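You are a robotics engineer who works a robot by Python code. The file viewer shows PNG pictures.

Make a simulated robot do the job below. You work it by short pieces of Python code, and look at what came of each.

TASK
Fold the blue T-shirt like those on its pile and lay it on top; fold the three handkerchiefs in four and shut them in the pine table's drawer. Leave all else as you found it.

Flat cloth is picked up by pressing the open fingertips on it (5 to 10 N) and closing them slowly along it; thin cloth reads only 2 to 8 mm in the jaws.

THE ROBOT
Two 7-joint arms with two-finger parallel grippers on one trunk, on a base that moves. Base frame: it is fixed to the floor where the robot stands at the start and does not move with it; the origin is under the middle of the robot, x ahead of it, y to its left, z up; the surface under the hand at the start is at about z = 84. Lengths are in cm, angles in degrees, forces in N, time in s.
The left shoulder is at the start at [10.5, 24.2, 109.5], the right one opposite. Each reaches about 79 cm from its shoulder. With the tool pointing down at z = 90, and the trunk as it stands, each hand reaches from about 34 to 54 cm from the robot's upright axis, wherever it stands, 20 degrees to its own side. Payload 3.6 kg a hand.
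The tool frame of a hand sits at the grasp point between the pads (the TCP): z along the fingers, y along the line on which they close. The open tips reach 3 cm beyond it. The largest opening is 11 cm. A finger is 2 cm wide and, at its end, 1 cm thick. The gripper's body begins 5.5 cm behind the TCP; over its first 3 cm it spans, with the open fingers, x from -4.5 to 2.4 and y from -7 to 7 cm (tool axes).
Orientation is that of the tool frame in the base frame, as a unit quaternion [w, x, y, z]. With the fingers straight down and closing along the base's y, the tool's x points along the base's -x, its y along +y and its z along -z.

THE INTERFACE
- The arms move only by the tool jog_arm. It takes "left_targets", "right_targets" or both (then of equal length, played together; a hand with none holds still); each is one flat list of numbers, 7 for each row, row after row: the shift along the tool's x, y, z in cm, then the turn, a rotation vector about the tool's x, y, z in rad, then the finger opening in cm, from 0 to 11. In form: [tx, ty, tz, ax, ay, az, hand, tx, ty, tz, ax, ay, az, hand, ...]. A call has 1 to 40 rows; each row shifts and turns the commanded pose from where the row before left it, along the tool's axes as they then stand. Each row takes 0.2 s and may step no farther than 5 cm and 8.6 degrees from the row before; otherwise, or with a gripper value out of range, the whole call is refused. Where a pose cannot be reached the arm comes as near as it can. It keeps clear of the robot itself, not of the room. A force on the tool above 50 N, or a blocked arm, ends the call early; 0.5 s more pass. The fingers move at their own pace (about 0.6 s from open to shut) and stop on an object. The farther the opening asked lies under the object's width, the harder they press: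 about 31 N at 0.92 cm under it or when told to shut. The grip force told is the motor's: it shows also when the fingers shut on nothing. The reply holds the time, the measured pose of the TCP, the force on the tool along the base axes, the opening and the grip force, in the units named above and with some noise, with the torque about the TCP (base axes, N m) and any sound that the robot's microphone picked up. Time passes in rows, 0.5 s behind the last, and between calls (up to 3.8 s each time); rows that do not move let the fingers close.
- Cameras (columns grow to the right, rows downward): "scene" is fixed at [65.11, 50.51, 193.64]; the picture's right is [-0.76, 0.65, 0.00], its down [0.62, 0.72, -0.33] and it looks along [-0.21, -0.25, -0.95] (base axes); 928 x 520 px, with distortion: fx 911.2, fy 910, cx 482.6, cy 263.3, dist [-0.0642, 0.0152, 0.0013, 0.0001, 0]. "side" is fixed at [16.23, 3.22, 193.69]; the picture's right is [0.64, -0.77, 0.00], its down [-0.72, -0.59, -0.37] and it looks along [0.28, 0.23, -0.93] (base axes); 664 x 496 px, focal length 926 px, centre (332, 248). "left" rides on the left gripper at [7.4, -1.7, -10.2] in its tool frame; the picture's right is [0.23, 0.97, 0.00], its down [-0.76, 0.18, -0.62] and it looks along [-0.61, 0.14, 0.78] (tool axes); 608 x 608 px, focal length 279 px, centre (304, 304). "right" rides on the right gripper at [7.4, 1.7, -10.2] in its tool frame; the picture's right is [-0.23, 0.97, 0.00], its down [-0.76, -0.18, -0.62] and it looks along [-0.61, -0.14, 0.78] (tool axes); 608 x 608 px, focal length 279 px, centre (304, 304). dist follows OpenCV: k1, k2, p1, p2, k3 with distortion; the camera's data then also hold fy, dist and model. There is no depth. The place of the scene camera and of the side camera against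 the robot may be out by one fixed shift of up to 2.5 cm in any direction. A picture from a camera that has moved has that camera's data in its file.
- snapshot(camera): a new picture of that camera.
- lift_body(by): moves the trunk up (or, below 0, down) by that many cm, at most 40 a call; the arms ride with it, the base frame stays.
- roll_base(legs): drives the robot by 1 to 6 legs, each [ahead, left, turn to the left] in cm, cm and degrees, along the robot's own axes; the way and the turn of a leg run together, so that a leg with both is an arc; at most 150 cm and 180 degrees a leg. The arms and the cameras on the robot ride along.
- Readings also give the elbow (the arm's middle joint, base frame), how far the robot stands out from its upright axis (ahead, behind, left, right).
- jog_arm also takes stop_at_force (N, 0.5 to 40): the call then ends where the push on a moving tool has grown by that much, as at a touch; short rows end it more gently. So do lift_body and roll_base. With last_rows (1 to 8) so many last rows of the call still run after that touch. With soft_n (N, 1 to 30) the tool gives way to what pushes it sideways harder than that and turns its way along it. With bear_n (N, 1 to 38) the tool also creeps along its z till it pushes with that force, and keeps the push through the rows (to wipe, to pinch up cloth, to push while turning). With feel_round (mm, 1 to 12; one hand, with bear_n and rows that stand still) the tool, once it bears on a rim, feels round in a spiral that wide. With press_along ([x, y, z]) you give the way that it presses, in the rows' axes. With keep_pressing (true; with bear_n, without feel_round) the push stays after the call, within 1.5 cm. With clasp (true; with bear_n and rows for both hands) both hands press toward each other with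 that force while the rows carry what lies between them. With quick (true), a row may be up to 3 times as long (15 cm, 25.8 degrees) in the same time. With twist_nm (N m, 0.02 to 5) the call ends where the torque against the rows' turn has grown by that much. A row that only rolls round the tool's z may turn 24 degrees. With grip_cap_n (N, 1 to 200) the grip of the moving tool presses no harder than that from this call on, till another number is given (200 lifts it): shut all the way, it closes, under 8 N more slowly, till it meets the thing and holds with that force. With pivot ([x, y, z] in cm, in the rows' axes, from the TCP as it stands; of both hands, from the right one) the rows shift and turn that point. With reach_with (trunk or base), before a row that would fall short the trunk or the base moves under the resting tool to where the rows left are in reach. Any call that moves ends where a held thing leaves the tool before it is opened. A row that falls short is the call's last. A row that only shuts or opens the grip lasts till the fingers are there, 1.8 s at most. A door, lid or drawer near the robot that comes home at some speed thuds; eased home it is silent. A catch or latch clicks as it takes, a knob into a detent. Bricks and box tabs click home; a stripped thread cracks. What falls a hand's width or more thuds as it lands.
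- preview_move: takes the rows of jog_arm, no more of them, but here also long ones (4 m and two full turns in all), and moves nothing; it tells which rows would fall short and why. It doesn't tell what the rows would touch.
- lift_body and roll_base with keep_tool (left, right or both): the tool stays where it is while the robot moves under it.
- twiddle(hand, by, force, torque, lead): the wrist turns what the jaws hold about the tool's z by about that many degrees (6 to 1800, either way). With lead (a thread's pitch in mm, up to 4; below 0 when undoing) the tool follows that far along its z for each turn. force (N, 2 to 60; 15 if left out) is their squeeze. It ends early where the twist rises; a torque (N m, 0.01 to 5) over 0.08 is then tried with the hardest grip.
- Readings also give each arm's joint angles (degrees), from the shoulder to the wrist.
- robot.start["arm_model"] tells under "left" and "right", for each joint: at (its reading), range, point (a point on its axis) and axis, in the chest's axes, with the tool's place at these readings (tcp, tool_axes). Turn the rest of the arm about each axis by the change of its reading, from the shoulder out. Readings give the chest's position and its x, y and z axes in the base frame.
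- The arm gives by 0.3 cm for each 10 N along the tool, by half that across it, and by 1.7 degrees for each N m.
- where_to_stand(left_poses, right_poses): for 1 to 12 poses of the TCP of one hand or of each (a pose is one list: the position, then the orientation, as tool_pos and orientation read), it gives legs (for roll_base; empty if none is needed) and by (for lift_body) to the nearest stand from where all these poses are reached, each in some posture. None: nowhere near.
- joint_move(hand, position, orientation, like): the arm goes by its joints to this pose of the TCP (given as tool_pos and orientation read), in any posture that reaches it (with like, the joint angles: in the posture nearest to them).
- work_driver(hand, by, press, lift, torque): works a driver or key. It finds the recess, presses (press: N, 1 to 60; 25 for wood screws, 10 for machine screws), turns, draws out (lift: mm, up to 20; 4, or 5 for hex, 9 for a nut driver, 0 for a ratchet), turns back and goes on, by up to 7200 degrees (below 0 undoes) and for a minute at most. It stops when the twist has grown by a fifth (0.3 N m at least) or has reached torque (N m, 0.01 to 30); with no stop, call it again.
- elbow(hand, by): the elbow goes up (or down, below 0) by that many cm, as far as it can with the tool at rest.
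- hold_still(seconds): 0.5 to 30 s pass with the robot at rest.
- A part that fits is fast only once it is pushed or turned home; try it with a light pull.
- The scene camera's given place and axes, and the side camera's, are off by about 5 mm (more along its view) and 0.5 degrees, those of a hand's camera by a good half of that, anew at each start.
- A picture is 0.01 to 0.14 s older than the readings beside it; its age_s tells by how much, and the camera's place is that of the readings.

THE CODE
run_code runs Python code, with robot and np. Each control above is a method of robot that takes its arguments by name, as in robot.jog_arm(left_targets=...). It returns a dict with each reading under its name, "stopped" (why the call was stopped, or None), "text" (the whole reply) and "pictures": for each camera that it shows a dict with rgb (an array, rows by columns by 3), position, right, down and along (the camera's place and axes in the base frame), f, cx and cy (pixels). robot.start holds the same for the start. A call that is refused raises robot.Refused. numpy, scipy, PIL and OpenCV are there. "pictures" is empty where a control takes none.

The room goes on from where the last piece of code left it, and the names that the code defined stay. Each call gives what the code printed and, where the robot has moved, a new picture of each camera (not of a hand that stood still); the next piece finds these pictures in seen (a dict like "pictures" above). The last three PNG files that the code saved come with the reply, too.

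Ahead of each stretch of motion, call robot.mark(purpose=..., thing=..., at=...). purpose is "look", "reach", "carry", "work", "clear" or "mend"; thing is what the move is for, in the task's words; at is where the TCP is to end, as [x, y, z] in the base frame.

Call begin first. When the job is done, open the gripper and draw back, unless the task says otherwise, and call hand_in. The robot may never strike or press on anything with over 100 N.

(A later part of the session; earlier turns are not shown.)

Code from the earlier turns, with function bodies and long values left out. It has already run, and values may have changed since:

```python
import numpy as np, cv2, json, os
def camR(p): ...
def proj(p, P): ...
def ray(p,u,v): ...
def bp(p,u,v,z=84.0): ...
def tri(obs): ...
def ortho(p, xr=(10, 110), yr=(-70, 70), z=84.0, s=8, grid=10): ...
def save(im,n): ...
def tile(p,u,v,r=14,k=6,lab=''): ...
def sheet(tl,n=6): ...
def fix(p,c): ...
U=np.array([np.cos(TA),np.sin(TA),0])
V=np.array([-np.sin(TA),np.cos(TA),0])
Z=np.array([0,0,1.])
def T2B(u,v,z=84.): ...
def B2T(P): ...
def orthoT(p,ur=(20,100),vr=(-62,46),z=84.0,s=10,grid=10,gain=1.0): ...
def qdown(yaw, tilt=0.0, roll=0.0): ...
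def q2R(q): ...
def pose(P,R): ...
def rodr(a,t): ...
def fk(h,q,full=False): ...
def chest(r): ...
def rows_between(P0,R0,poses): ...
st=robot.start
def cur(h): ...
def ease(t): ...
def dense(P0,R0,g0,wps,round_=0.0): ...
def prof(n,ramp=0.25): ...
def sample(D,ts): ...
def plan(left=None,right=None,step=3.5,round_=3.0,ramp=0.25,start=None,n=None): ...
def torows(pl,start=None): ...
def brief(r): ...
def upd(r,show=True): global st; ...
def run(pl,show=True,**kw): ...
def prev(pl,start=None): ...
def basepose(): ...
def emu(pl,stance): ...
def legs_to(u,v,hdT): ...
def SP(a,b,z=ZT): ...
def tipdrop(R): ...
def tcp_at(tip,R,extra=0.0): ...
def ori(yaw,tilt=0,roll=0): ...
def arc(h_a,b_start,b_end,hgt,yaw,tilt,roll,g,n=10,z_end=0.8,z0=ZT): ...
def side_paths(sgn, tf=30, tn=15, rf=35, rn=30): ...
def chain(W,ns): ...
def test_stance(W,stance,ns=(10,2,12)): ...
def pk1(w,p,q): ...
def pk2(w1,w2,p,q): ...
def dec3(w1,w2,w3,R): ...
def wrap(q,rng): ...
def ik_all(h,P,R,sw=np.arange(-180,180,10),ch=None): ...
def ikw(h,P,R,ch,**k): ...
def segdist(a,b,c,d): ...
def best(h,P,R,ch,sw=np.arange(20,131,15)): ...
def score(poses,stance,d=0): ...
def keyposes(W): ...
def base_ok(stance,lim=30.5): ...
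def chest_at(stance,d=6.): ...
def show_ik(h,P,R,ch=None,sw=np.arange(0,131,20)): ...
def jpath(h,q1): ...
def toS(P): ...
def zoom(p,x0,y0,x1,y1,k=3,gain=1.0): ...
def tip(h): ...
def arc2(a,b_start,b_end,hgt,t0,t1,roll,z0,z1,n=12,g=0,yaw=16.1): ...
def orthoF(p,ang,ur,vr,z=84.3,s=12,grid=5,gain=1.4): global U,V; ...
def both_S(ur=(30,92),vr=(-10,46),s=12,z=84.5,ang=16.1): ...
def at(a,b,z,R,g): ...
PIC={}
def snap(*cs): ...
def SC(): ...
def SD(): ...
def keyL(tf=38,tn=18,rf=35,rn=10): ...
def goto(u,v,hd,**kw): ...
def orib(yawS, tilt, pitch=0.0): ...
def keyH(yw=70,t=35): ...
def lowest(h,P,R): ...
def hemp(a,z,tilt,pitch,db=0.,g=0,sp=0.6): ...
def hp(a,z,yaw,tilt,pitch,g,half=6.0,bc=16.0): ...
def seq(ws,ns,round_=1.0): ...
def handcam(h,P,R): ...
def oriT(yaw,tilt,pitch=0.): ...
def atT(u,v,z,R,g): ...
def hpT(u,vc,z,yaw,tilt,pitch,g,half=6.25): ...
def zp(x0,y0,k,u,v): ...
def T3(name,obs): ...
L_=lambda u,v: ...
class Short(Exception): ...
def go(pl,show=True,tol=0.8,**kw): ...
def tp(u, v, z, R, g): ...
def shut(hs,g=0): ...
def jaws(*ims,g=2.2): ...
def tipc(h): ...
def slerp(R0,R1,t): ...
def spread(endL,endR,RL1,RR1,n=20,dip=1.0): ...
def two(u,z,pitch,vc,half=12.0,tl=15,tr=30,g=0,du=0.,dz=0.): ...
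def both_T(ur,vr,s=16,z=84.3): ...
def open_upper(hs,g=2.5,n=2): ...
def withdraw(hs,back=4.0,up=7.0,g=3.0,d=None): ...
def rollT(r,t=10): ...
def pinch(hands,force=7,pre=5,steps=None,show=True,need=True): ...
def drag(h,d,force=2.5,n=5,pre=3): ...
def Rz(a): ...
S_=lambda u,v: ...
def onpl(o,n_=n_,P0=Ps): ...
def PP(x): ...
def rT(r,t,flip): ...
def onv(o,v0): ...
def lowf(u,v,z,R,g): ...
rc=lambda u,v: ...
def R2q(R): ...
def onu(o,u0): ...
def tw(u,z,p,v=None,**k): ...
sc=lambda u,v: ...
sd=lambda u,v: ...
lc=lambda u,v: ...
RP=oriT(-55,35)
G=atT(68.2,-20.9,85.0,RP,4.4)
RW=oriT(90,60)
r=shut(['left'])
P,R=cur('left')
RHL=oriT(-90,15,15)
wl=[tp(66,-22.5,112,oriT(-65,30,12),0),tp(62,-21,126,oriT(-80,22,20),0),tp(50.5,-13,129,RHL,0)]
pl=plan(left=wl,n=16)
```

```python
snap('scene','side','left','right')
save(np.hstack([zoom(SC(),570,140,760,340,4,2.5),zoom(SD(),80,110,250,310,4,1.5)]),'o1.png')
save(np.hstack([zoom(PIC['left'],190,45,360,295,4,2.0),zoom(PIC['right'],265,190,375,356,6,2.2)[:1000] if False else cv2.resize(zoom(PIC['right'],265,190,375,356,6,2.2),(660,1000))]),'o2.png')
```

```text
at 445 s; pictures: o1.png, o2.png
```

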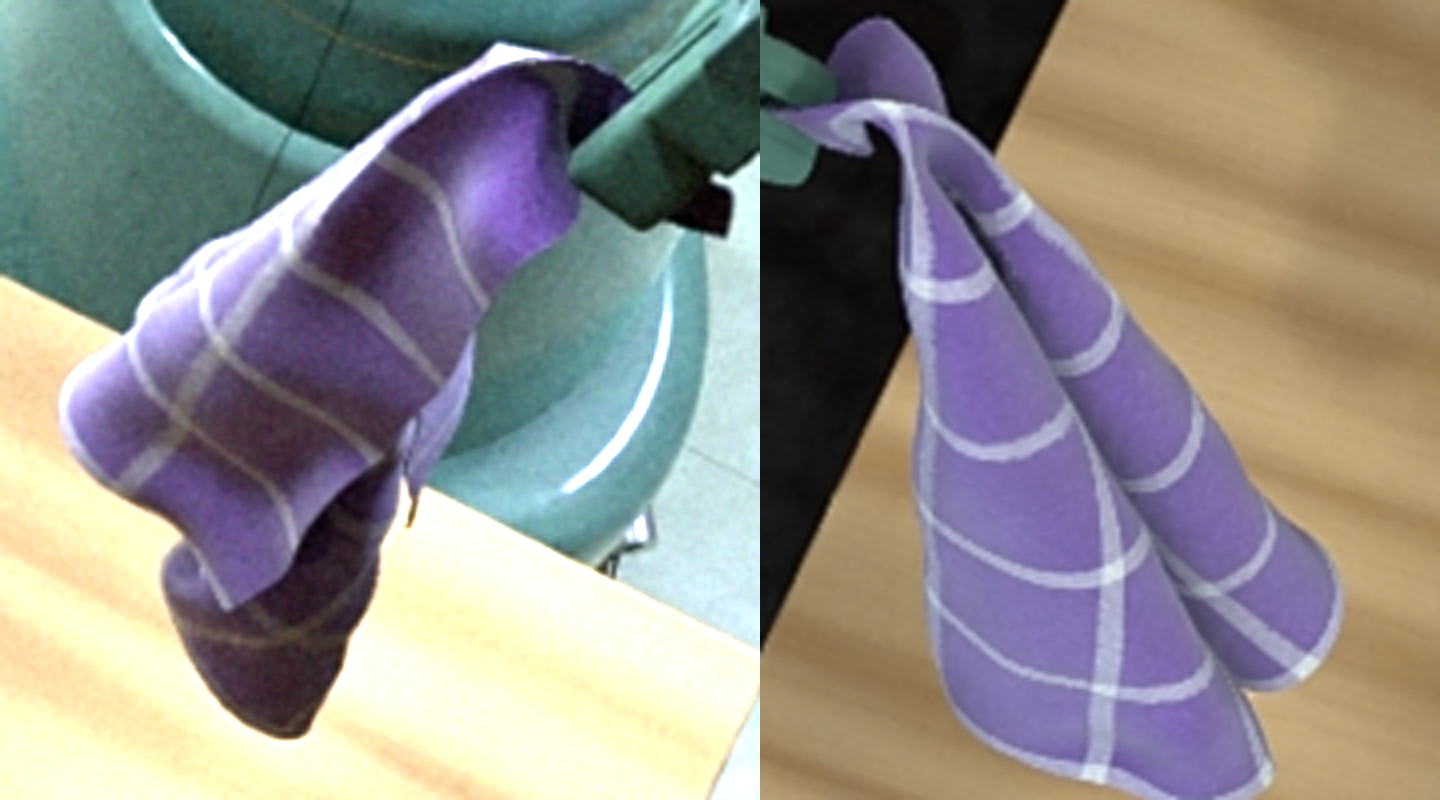

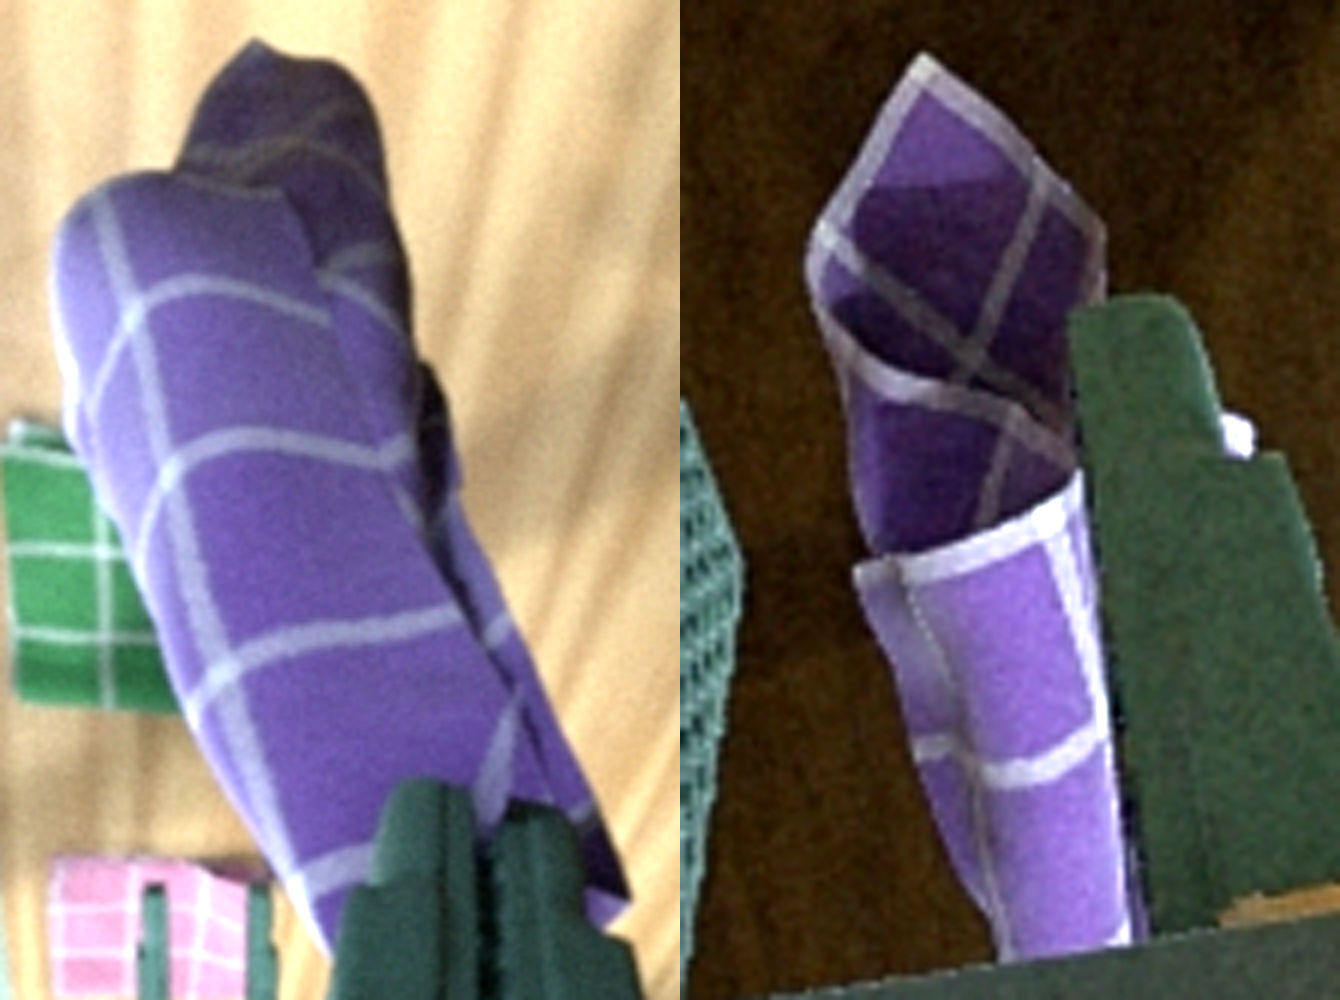

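```python
sc=lambda u,v:(SC(),)+zp(570,140,4,u,v); lc=lambda u,v:(PIC['left'],)+zp(190,45,4,u,v); rc=lambda u,v:(PIC['right'],)+zp(265,190,6,u-680,v*0.996); sd=lambda u,v:(SD(),)+zp(80,110,4,u-760,v)
T3('far corner',[sc(228,610),rc(852,568)]); T3('far up1',[sc(297,548),rc(915,750)]); T3('far low1',[sc(192,542),rc(900,560)]); T3('far low2',[sc(120,490),rc(1065,500)])
T3('near corner',[sc(410,527),lc(278,187)]); T3('near up1',[sc(405,455),lc(332,320)]); T3('near lowline',[sd(1097,780),lc(92,187)])
T3('bottom',[lc(257,40),rc(922,52)])
print(B2T(tipc('left')), brief(st))
```

```text
far corner [ 46.7  24.2 106.7] [0.35 0.35]
far up1 [ 46.2  25.  111.4] [0.37 0.37]
far low1 [ 45.4  22.6 106.6] [0.27 0.27]
far low2 [ 42.9  20.4 105.4] [1.29 1.29]
near corner [ 42.2  27.4 106.7] [0.03 0.03]
near up1 [ 42.7  26.5 111.8] [0.25 0.25]
near lowline [ 38.4  24.2 100. ] [0.52 0.52]
bottom [43.1 27.2 94.9] [0.22 0.22]
[ 42.05033381  27.26234478 128.93391049] stopped=None t=442.9
 l T[ 41.29  28.04 131.73] F[-1.2, -0.3, -1.0] gap 0.22 grip 31.1 elbT [ 22.  53. 134.] q [146, 26, -88, 74, 163, -122, 7]
 r T[ 42.13  -2.35 105.54] F[0.0, -1.4, 1.2] gap 3.37 grip 0.0 elbT [ 20. -25.  98.] q [56, 37, -14, 98, 145, -117, -6]
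at 445 s; pictures: none, as the robot has not moved
```

```python
L0=tipc('left'); RL0=cur('left')[1]; C=T2B(46.7,24.2,106.7)
for ang,pos in [(-125,(45,23,129)),(-125,(43,25,129)),(-115,(45,23,129)),(-115,(42,25,128))]:
    RL=RL0@rodr(np.array([0,0,1.]),np.radians(-ang)); c=T2B(*pos)+Rz(ang)@(C-L0); RR=oriT(230+ang,72)
    pl=plan(left=[tp(*pos,RL,0)],right=[(c-12*RR[:,2]-Z*1.5,RR,4)],n=18); t=prev(pl); print(ang,pos,B2T(c).round(1),t[:160])
    if t.startswith('every'): break
robot.mark(purpose='reach',thing='purple handkerchief',at=[float(x) for x in c])
go(pl); robot.hold_still(seconds=1.0); snap('scene','side','left','right')
save(np.hstack([zoom(PIC['left'],0,0,608,608,1,1.5),zoom(PIC['right'],0,0,608,608,1,1.8)]),'o3.png')
```

```text
-125 (45, 23, 129) [ 39.8  20.9 106.8] every row is in reach
stopped=None t=449.0
 l T[ 44.26  23.76 131.82] F[-1.2, -0.2, -1.1] gap 0.22 grip 31.2 elbT [ 27.  46. 130.] q [131, 13, -63, 62, 155, -144, -101]
 r T[ 42.79  10.   109.04] F[-0.1, -1.9, 1.0] gap 3.98 grip 0.1 elbT [ 26. -16.  98.] q [64, 19, -21, 88, 147, -116, -10]
at 452 s; pictures: scene, right, left, side, o3.png
```

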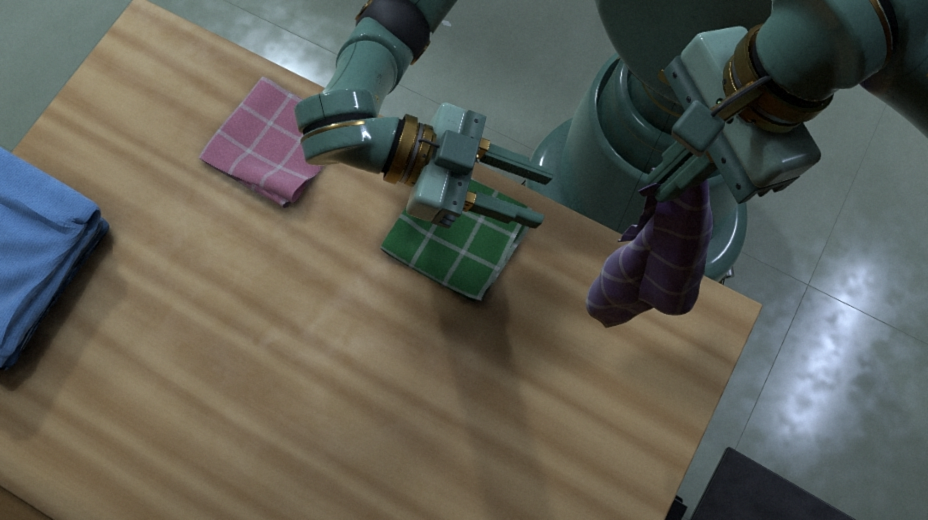

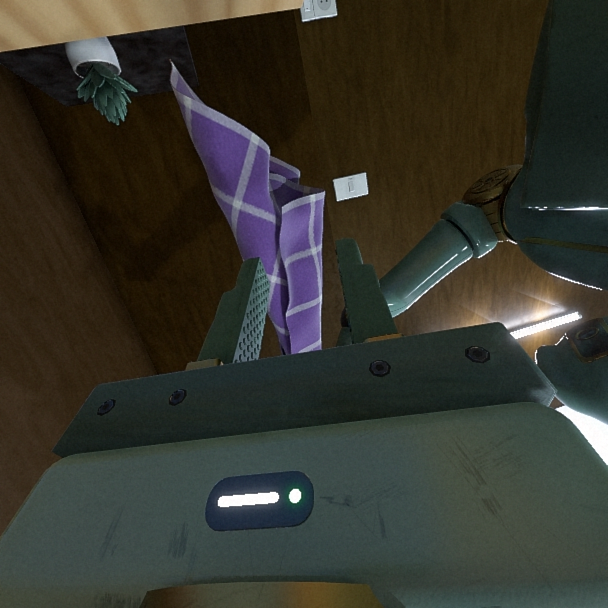

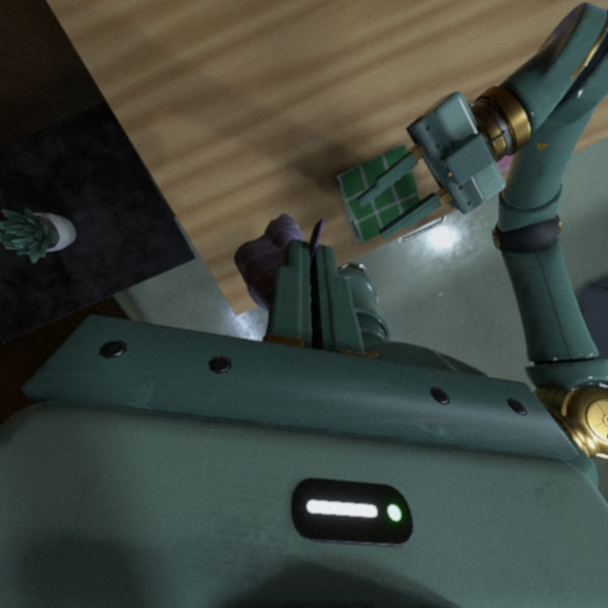

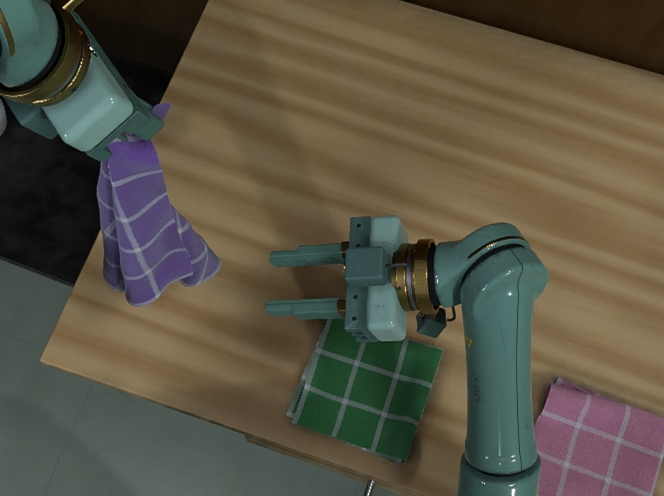

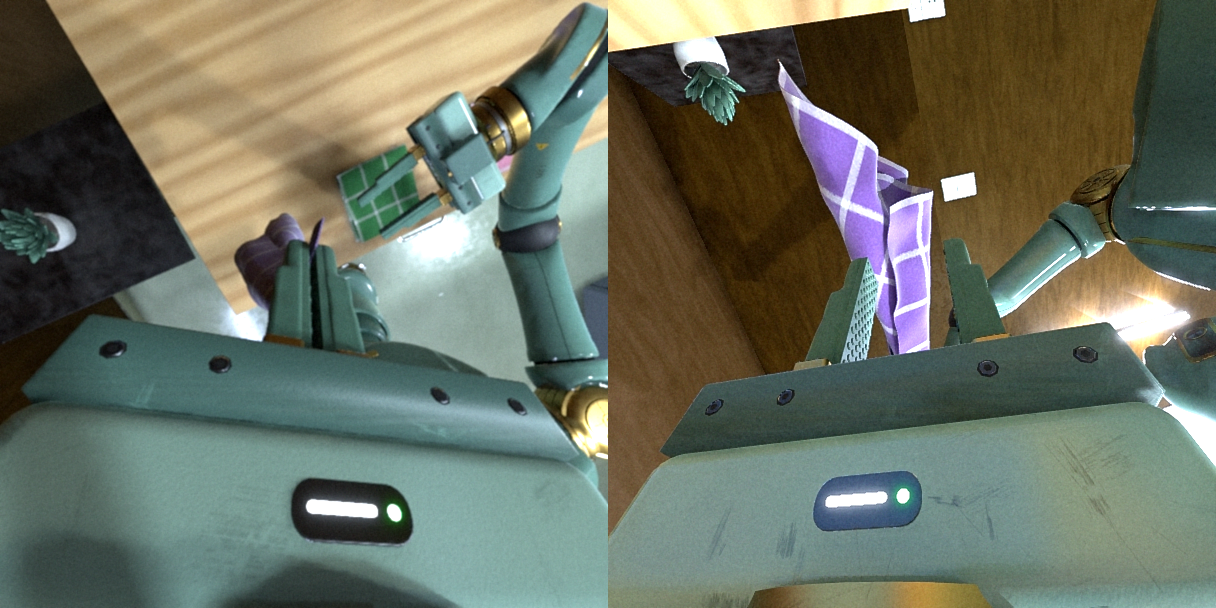

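```python
snap('scene','side','right')
save(np.hstack([zoom(SC(),580,190,720,340,5,2.8),zoom(SD(),95,165,235,315,5,1.5)]),'o1.png')
save(zoom(PIC['right'],230,130,350,330,5,1.8),'o2.png')
```

```text
at 452 s; pictures: o1.png, o2.png
```

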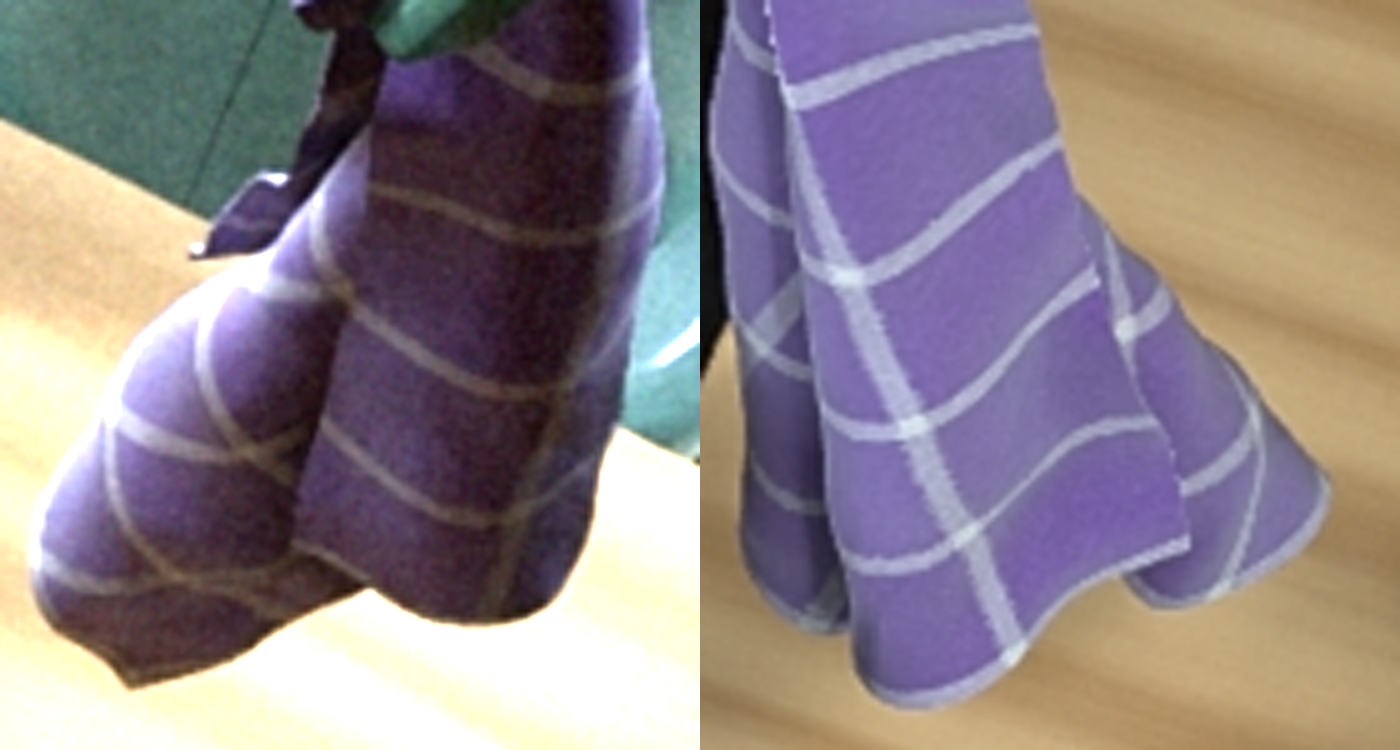

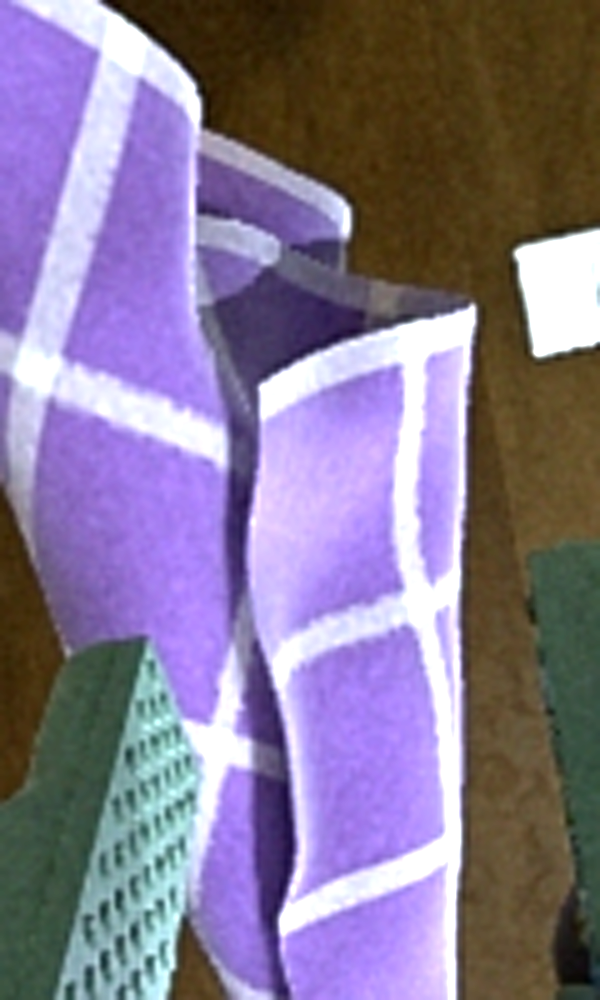

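```python
sc=lambda u,v:(SC(),)+zp(580,190,5,u,v); sd=lambda u,v:(SD(),)+zp(95,165,5,u-700,v); rc=lambda u,v:(PIC['right'],)+zp(230,130,5,u,v)
T3('corner',[sc(190,256),sd(1190,547),rc(260,386)]); T3('corner',[sd(1190,547),rc(260,386)])
T3('up1',[sd(1155,422),rc(275,675)]); T3('up2',[sd(1098,275),rc(280,920)])
T3('low line',[sd(1013,660),rc(413,325)]); T3('cross1',[sd(968,535),rc(422,607)])
T3('low mid',[sd(1085,590),rc(335,347)])
T3('cone x',[sd(1127,330),rc(228,745)]); T3('cone x2',[sd(1255,425),rc(35,372)]); T3('cone edge',[sd(1232,587),rc(122,40)])
T3('cone line end',[sd(1185,490),rc(222,452)])
```

```text
corner [ 41.5  21.  105.2] [0.26 0.09 0.2 ]
corner [ 41.6  21.1 105.1] [0.01 0.01]
up1 [ 42.5  21.5 109.7] [0. 0.]
up2 [ 43.4  22.3 114.3] [0.02 0.02]
low line [ 38.4  23.7 104.6] [0.06 0.06]
cross1 [ 39.2  24.1 109.6] [0.05 0.05]
low mid [ 40.1  22.8 104.8] [0.06 0.06]
cone x [ 43.6  22.4 110.9] [0.08 0.08]
cone x2 [ 44.9  21.1 104.1] [0.06 0.06]
cone edge [ 42.5  21.2 100. ] [0.05 0.05]
cone line end [ 42.5  21.4 105.9] [0.01 0.01]
at 452 s; pictures: none, as the robot has not moved
```

```python
def lean(R,yaw,tilt):
    z1=np.sin(np.radians(tilt))*(np.cos(np.radians(yaw))*U+np.sin(np.radians(yaw))*V)-np.cos(np.radians(tilt))*Z
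    z0=R[:,2]; ax=np.cross(z0,z1); a=np.arctan2(np.linalg.norm(ax),z0@z1); return rodr(ax/np.linalg.norm(ax),a)@R
RLc=cur('left')[1]
for yaw,tilt,pos in [(-150,22,(45,23,124)),(-135,25,(45,23,124)),(-135,25,(42,25,123)),(-120,27,(45,23,124)),(-120,27,(42,25,123)),(-105,30,(45,23,124))]:
    RL=Rz(-8)@lean(RLc,yaw,tilt)
    pl=plan(left=[tp(*pos,RL,0)],n=8); t=prev(pl); print(yaw,tilt,pos,t[:160])
```

```text
-150 22 (45, 23, 124) left hand would fall short: row 3, 4, 5, 6, 7 (row 3: joint 5 at its end (1 is at the shoulder); short by 0.8 cm and 6.0 degrees; the last pose is in reach with
-135 25 (45, 23, 124) left hand would fall short: row 3, 4, 5, 6, 7 (row 3: joint 5 at its end (1 is at the shoulder); short by 0.6 cm and 5.0 degrees; the last pose is in reach with
-135 25 (42, 25, 123) left hand would fall short: row 3, 4, 5, 6, 7, 8 (row 3: joint 5 at its end (1 is at the shoulder); short by 0.9 cm and 5.0 degrees; another posture of the arm 
-120 27 (45, 23, 124) left hand would fall short: row 3, 4, 5, 6, 7 (row 3: joint 5 at its end (1 is at the shoulder); short by 0.3 cm and 2.0 degrees; another posture of the arm rea
-120 27 (42, 25, 123) left hand would fall short: row 3, 4, 5, 6, 7 (row 3: joint 5 at its end (1 is at the shoulder); short by 0.5 cm and 3.0 degrees; another posture of the arm rea
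-105 30 (45, 23, 124) left hand would fall short: row 5, 6, 7 (row 5: joint 5 at its end (1 is at the shoulder); short by 0.6 cm and 4.0 degrees; another posture of the arm reaches t
at 452 s; pictures: scene, side
```

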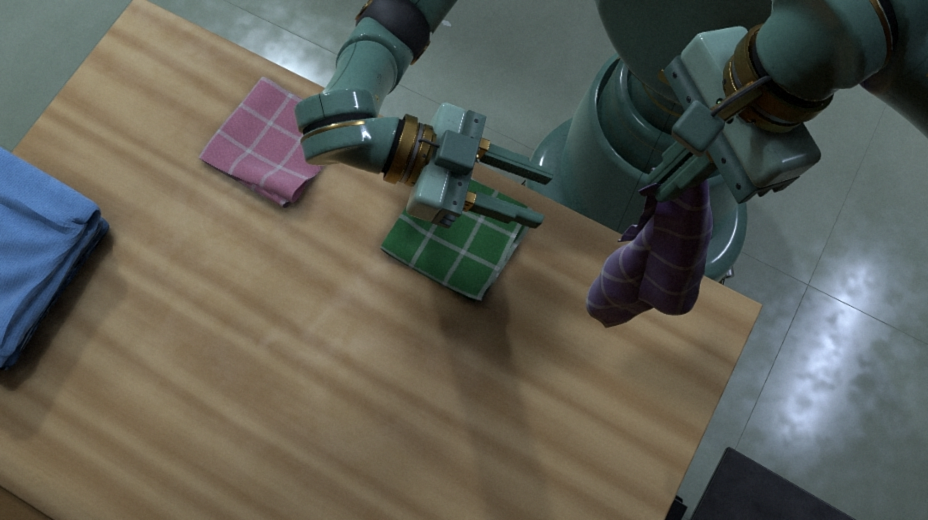

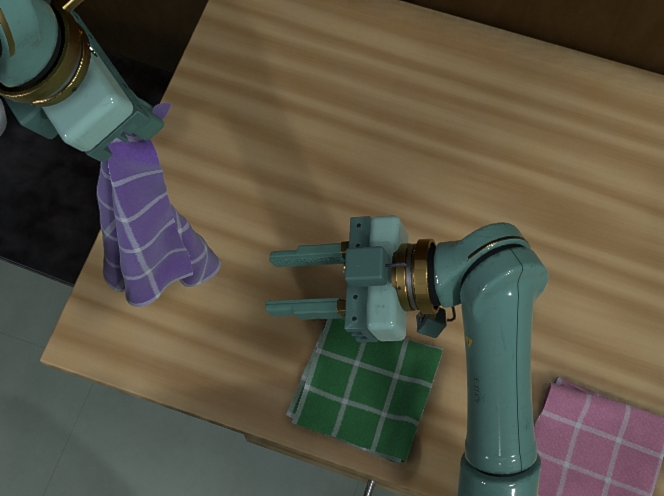

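```python
for yaw,tilt,pos in [(-135,25,(42,25,121)),(-120,27,(45,23,121)),(-135,22,(46,18,121)),(-135,22,(38,22,121))]:
    RL=Rz(-8)@lean(RLc,yaw,tilt); w=tp(*pos,RL,0); print(yaw,tilt,pos); show_ik('left',w[0],RL,sw=np.arange(40,141,20))
    for n in (14,22): print('   ',n,prev(plan(left=[w],n=n))[:140])
```

```text
-135 25 (42, 25, 121)
  left 40 [146, 7, -130, 49, -141, -138, -141] m 17 elb [ 24.  43. 134.]
  left 40 [146, 7, -130, 49, -65, 138, -66] m 17 elb [ 24.  43. 134.]
  left 60 [139, 11, -111, 49, -152, -144, -128] m 12 elb [ 26.  45. 132.]
  left 60 [139, 11, -111, 49, -85, 144, -62] m 20 elb [ 26.  45. 132.]
  left 80 [131, 12, -91, 49, -157, -156, -111] m 7 elb [ 28.  46. 129.]
  left 80 [131, 12, -91, 49, -111, 156, -64] m 8 elb [ 28.  46. 129.]
    14 left hand would fall short: row 5, 6, 7, 8, 9, 10, 11, 12 (row 5: joint 5 at its end (1 is at the shoulder); short by 0.8 cm and 4.0 degrees
    22 left hand would fall short: row 7, 8, 9, 10, 11, 12, 13, 14, 15, 16, 17, 18 (row 7: joint 5 at its end (1 is at the shoulder); short by 0.4 
-120 27 (45, 23, 121)
  left 40 [142, 4, -131, 41, -141, -133, -147] m 16 elb [ 26.  42. 133.]
  left 40 [142, 4, -131, 41, -60, 133, -65] m 16 elb [ 26.  42. 133.]
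  left 60 [136, 8, -111, 41, -155, -137, -137] m 9 elb [ 27.  43. 131.]
  left 60 [136, 8, -111, 41, -79, 137, -61] m 27 elb [ 27.  43. 131.]
  left 80 [130, 9, -91, 41, -102, 146, -61] m 18 elb [ 28.  44. 128.]
  left 100 [123, 8, -72, 41, -132, 161, -70] m 3 elb [ 29.  43. 126.]
    14 left hand would fall short: row 6, 7, 8, 9, 10, 11, 12 (row 6: joint 5 at its end (1 is at the shoulder); short by 0.6 cm and 3.0 degrees; a
    22 every row is in reach
-135 22 (46, 18, 121)
    14 left hand would fall short: row 6, 7, 8, 9, 10, 11, 12 (row 6: joint 5 at its end (1 is at the shoulder); short by 0.7 cm and 3.0 degrees; n
    22 left hand would fall short: row 9, 10, 12, 13, 14, 15, 16, 18 (row 9: joint 5 at its end (1 is at the shoulder); short by 0.3 cm and 1.0 deg
-135 22 (38, 22, 121)
  left 40 [151, 9, -125, 64, -152, -124, -142] m 12 elb [ 22.  45. 136.]
  left 40 [151, 9, -125, 64, -58, 124, -48] m 19 elb [ 22.  45. 136.]
  left 60 [142, 14, -105, 64, -163, -131, -127] m 1 elb [ 25.  46. 133.]
  left 60 [142, 14, -105, 64, -77, 131, -42] m 28 elb [ 25.  46. 133.]
  left 80 [131, 15, -86, 64, -100, 143, -41] m 21 elb [ 27.  47. 129.]
    14 left hand would fall short: row 5, 6, 7, 8, 9, 10, 11, 12, 13 (row 5: joint 5 at its end (1 is at the shoulder); short by 1.0 cm and 3.0 deg
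    22 left hand would fall short: row 7, 8, 9, 10, 11, 12, 13, 14, 15, 17, 18, 19 (row 7: joint 5 at its end (1 is at the shoulder); short by 0.5
at 452 s; pictures: scene, side
```

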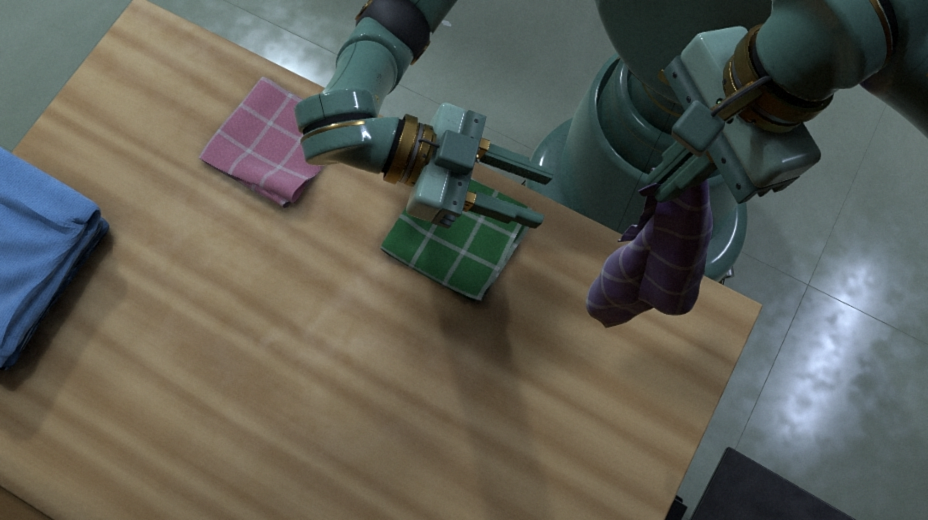

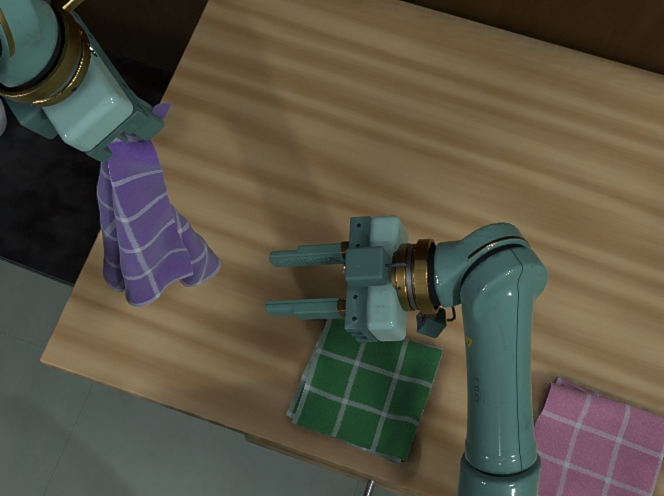

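```python
b=T3('bottom',[sc(130,688),(PIC['right'],171.5,61)])
dz=b[2]-84.2; print(dz)
RL=cur('left')[1]; RR=oriT(112,70)
wl=[tp(45,23,129-dz+0.5,RL,0),tp(40,22,129-dz-3.0,RL,0)]
c=T2B(37,20,105.1-dz-3.0)
pl=plan(left=wl,right=[(c-11.5*RR[:,2]-Z*1.0,RR,3.5)],n=12); print(prev(pl), lowest('right',*pl['right'][-1][:2]))
robot.mark(purpose='reach',thing='purple handkerchief',at=[float(x) for x in c])
go(pl); snap('scene','side','right')
save(zoom(PIC['right'],190,100,420,350,4,1.8),'o2.png')
```

```text
bottom [46.7 23.9 93.7] [0.05 0.05]
9.452258544401005
every row is in reach (np.float64(95.2), np.float64(89.7), np.float64(97.1))
stopped=None t=454.4
 l T[ 39.23  22.76 119.32] F[-1.2, -0.3, -0.9] gap 0.22 grip 31.0 elbT [ 29.  52. 122.] q [115, 23, -62, 99, 143, -130, -90]
 r T[41.02  9.93 95.53] F[0.0, -1.7, 1.0] gap 3.68 grip 0.1 elbT [ 22. -15.  92.] q [51, 18, -23, 83, 146, -123, -24]
at 455 s; pictures: scene, right, left, side, o2.png
```

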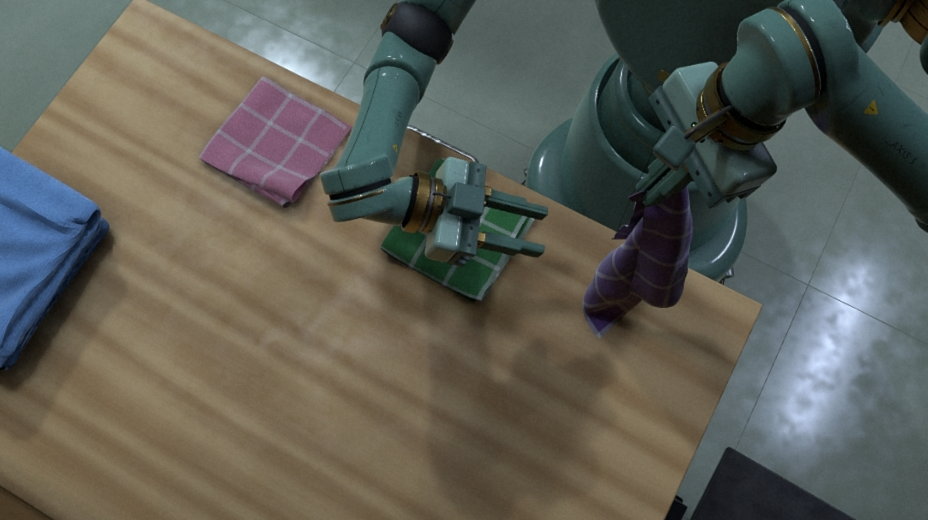

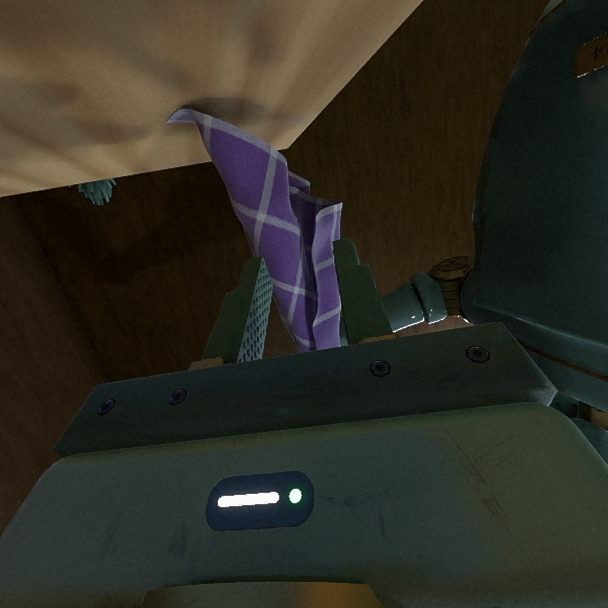

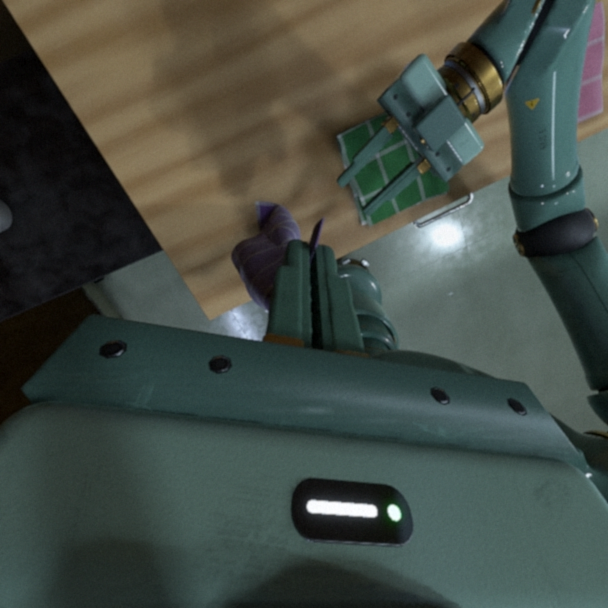

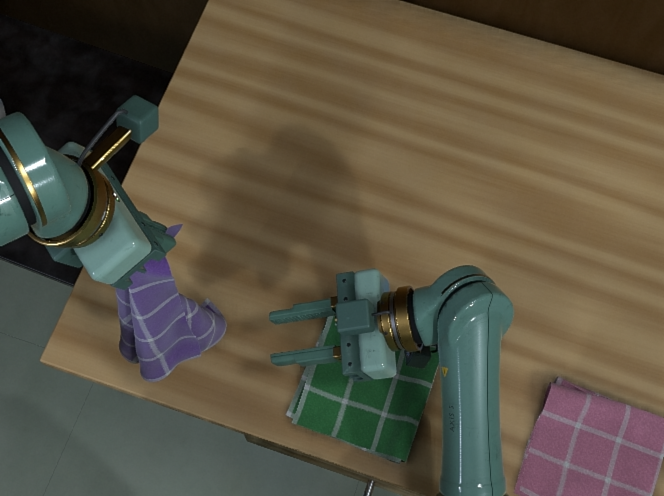

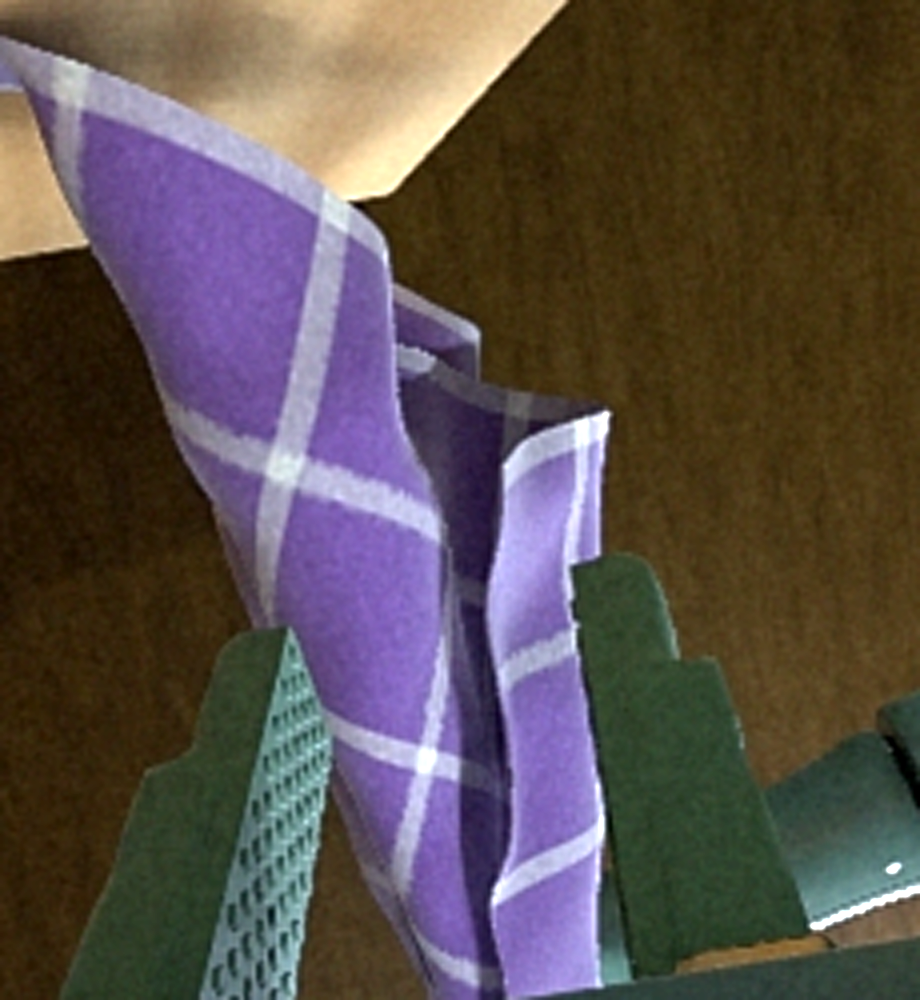

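```python
snap('scene','side','right')
save(np.hstack([zoom(SC(),570,200,710,350,5,2.8),zoom(SD(),100,245,240,395,5,1.5)]),'o1.png')
save(zoom(PIC['right'],245,150,365,330,5,1.8),'o2.png')
```

```text
at 455 s; pictures: o1.png, o2.png
```

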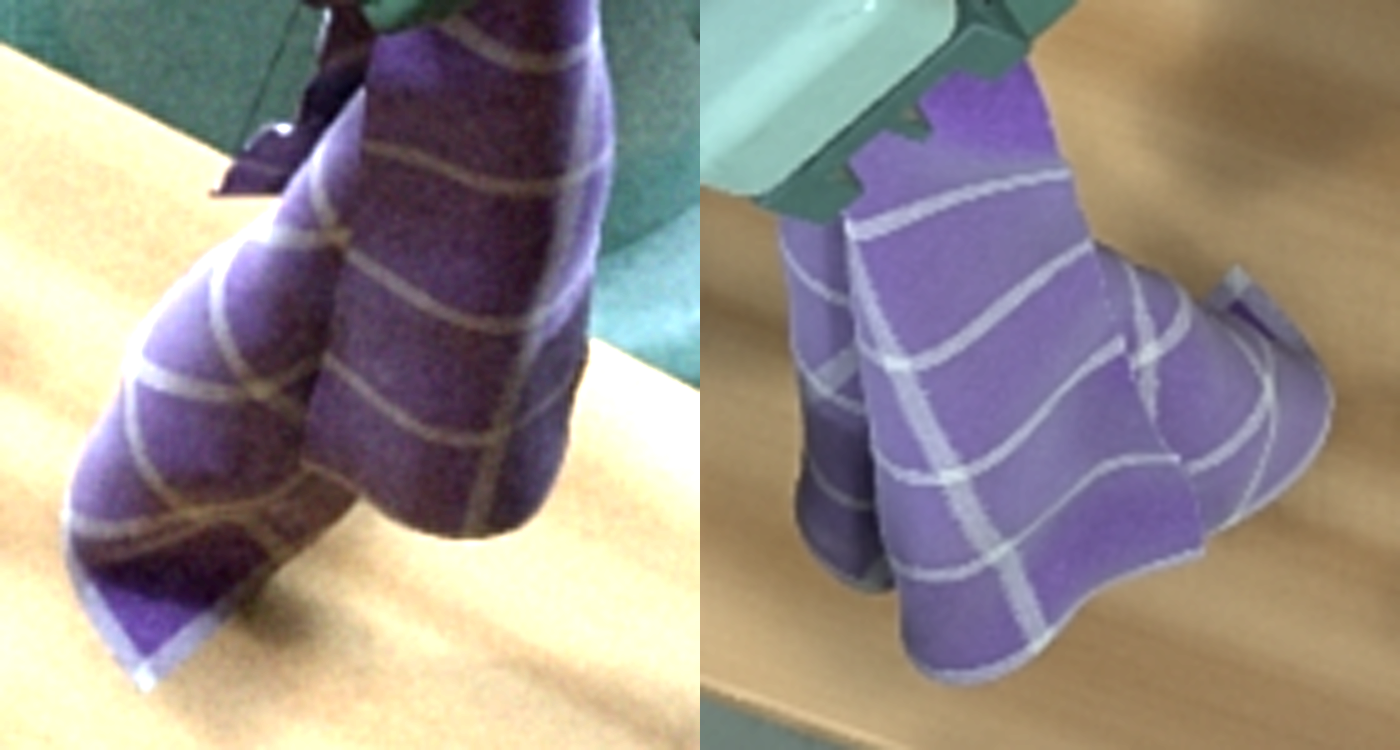

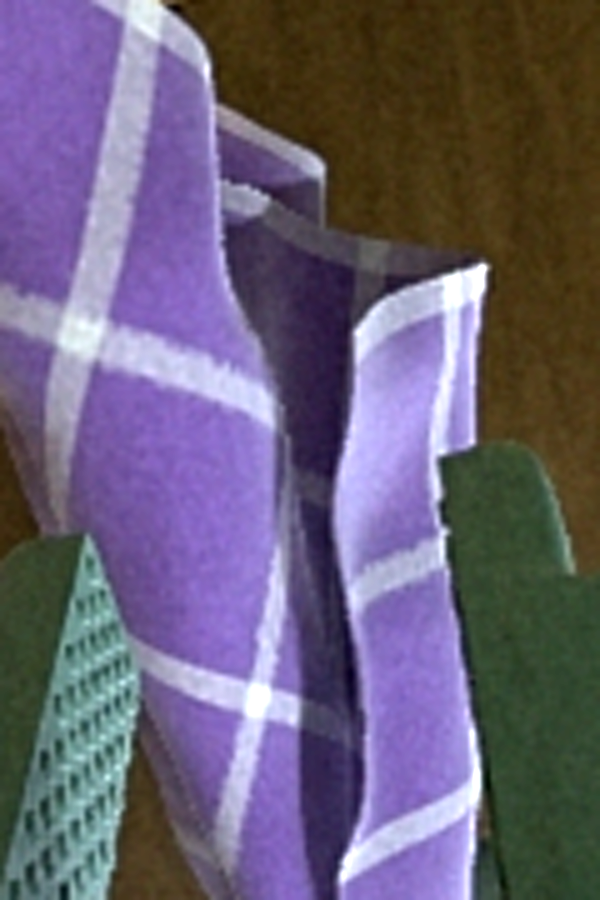

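```python
sc=lambda u,v:(SC(),)+zp(570,200,5,u,v); sd=lambda u,v:(SD(),)+zp(100,245,5,u-700,v); rc=lambda u,v:(PIC['right'],)+zp(245,150,5,u,v)
a=T3('corner',[sd(1204,551),rc(355,332)]); T3('corner3',[sc(210,192),sd(1204,551),rc(355,332)])
T3('up1',[sd(1178,460),rc(352,600)]); T3('low line',[sd(1040,642),rc(452,278)]); T3('low mid',[sd(1110,587),rc(388,296)])
T3('cone x',[sd(1145,360),rc(258,702)]); T3('cone x2',[sd(1268,408),rc(80,345)]); T3('cone edge',[sd(1240,515),rc(147,10)])
for q in [(355,332),(335,500),(245,320),(275,410),(285,470)]:
    d=B2T(ray(*rc(*q))); print(q,round(np.degrees(np.arctan2(d[1],d[0])),1),onv(rc(*q),a[1]+0.3))
print(B2T(tipc('right')))
```

```text
corner [36.5 19.9 92.6] [0.14 0.14]
corner3 [36.4 19.8 92.7] [0.19 0.22 0.13]
up1 [37.3 20.3 96.9] [0.13 0.13]
low line [33.4 22.7 92.2] [0.12 0.12]
low mid [35.1 21.7 92.2] [0.13 0.13]
cone x [38.9 21.5 98.4] [0.01 0.01]
cone x2 [40.5 20.1 91.8] [0.13 0.13]
cone edge [38.5 20.6 87.5] [0.22 0.22]
(355, 332) 109.2 [36.2 20.2 92.6]
(335, 500) 107.1 [37.1 20.2 95.1]
(245, 320) 105.1 [38.  20.2 92. ]
(275, 410) 105.5 [37.8 20.2 93.5]
(285, 470) 105.4 [37.8 20.2 94.4]
[39.96359702 12.54889938 94.51533447]
at 455 s; pictures: none, as the robot has not moved
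```

```python
RR=oriT(113,70); dh=np.cos(np.radians(113))*U+np.sin(np.radians(113))*V; nh=np.cross(dh,Z)
C=T2B(36.4,19.85,92.65); G=C+2.2*dh-0.55*nh+Z*0.6
robot.mark(purpose='reach',thing='purple handkerchief',at=[float(x) for x in G-3*RR[:,2]])
pre=G-3.6*dh+Z*0.1
go(plan(right=[(pre-3*RR[:,2],RR,2.6)],n=6)); snap('scene','side','right')
save(np.hstack([zoom(SD(),130,275,270,415,5,1.5),zoom(PIC['right'],235,180,375,320,5,1.8)]),'o1.png')
```

```text
stopped=None t=456.3
 l T[ 39.23  22.75 119.35] F[-1.1, -0.4, -1.0] gap 0.22 grip 31.0 elbT [ 29.  52. 122.] q [115, 23, -62, 99, 143, -130, -90]
 r T[37.57 15.8  94.4 ] F[-0.1, -1.3, 0.9] gap 2.67 grip 0.0 elbT [ 20. -12.  90.] q [46, 12, -24, 91, 136, -118, -22]
at 456 s; pictures: scene, right, side, o1.png
```

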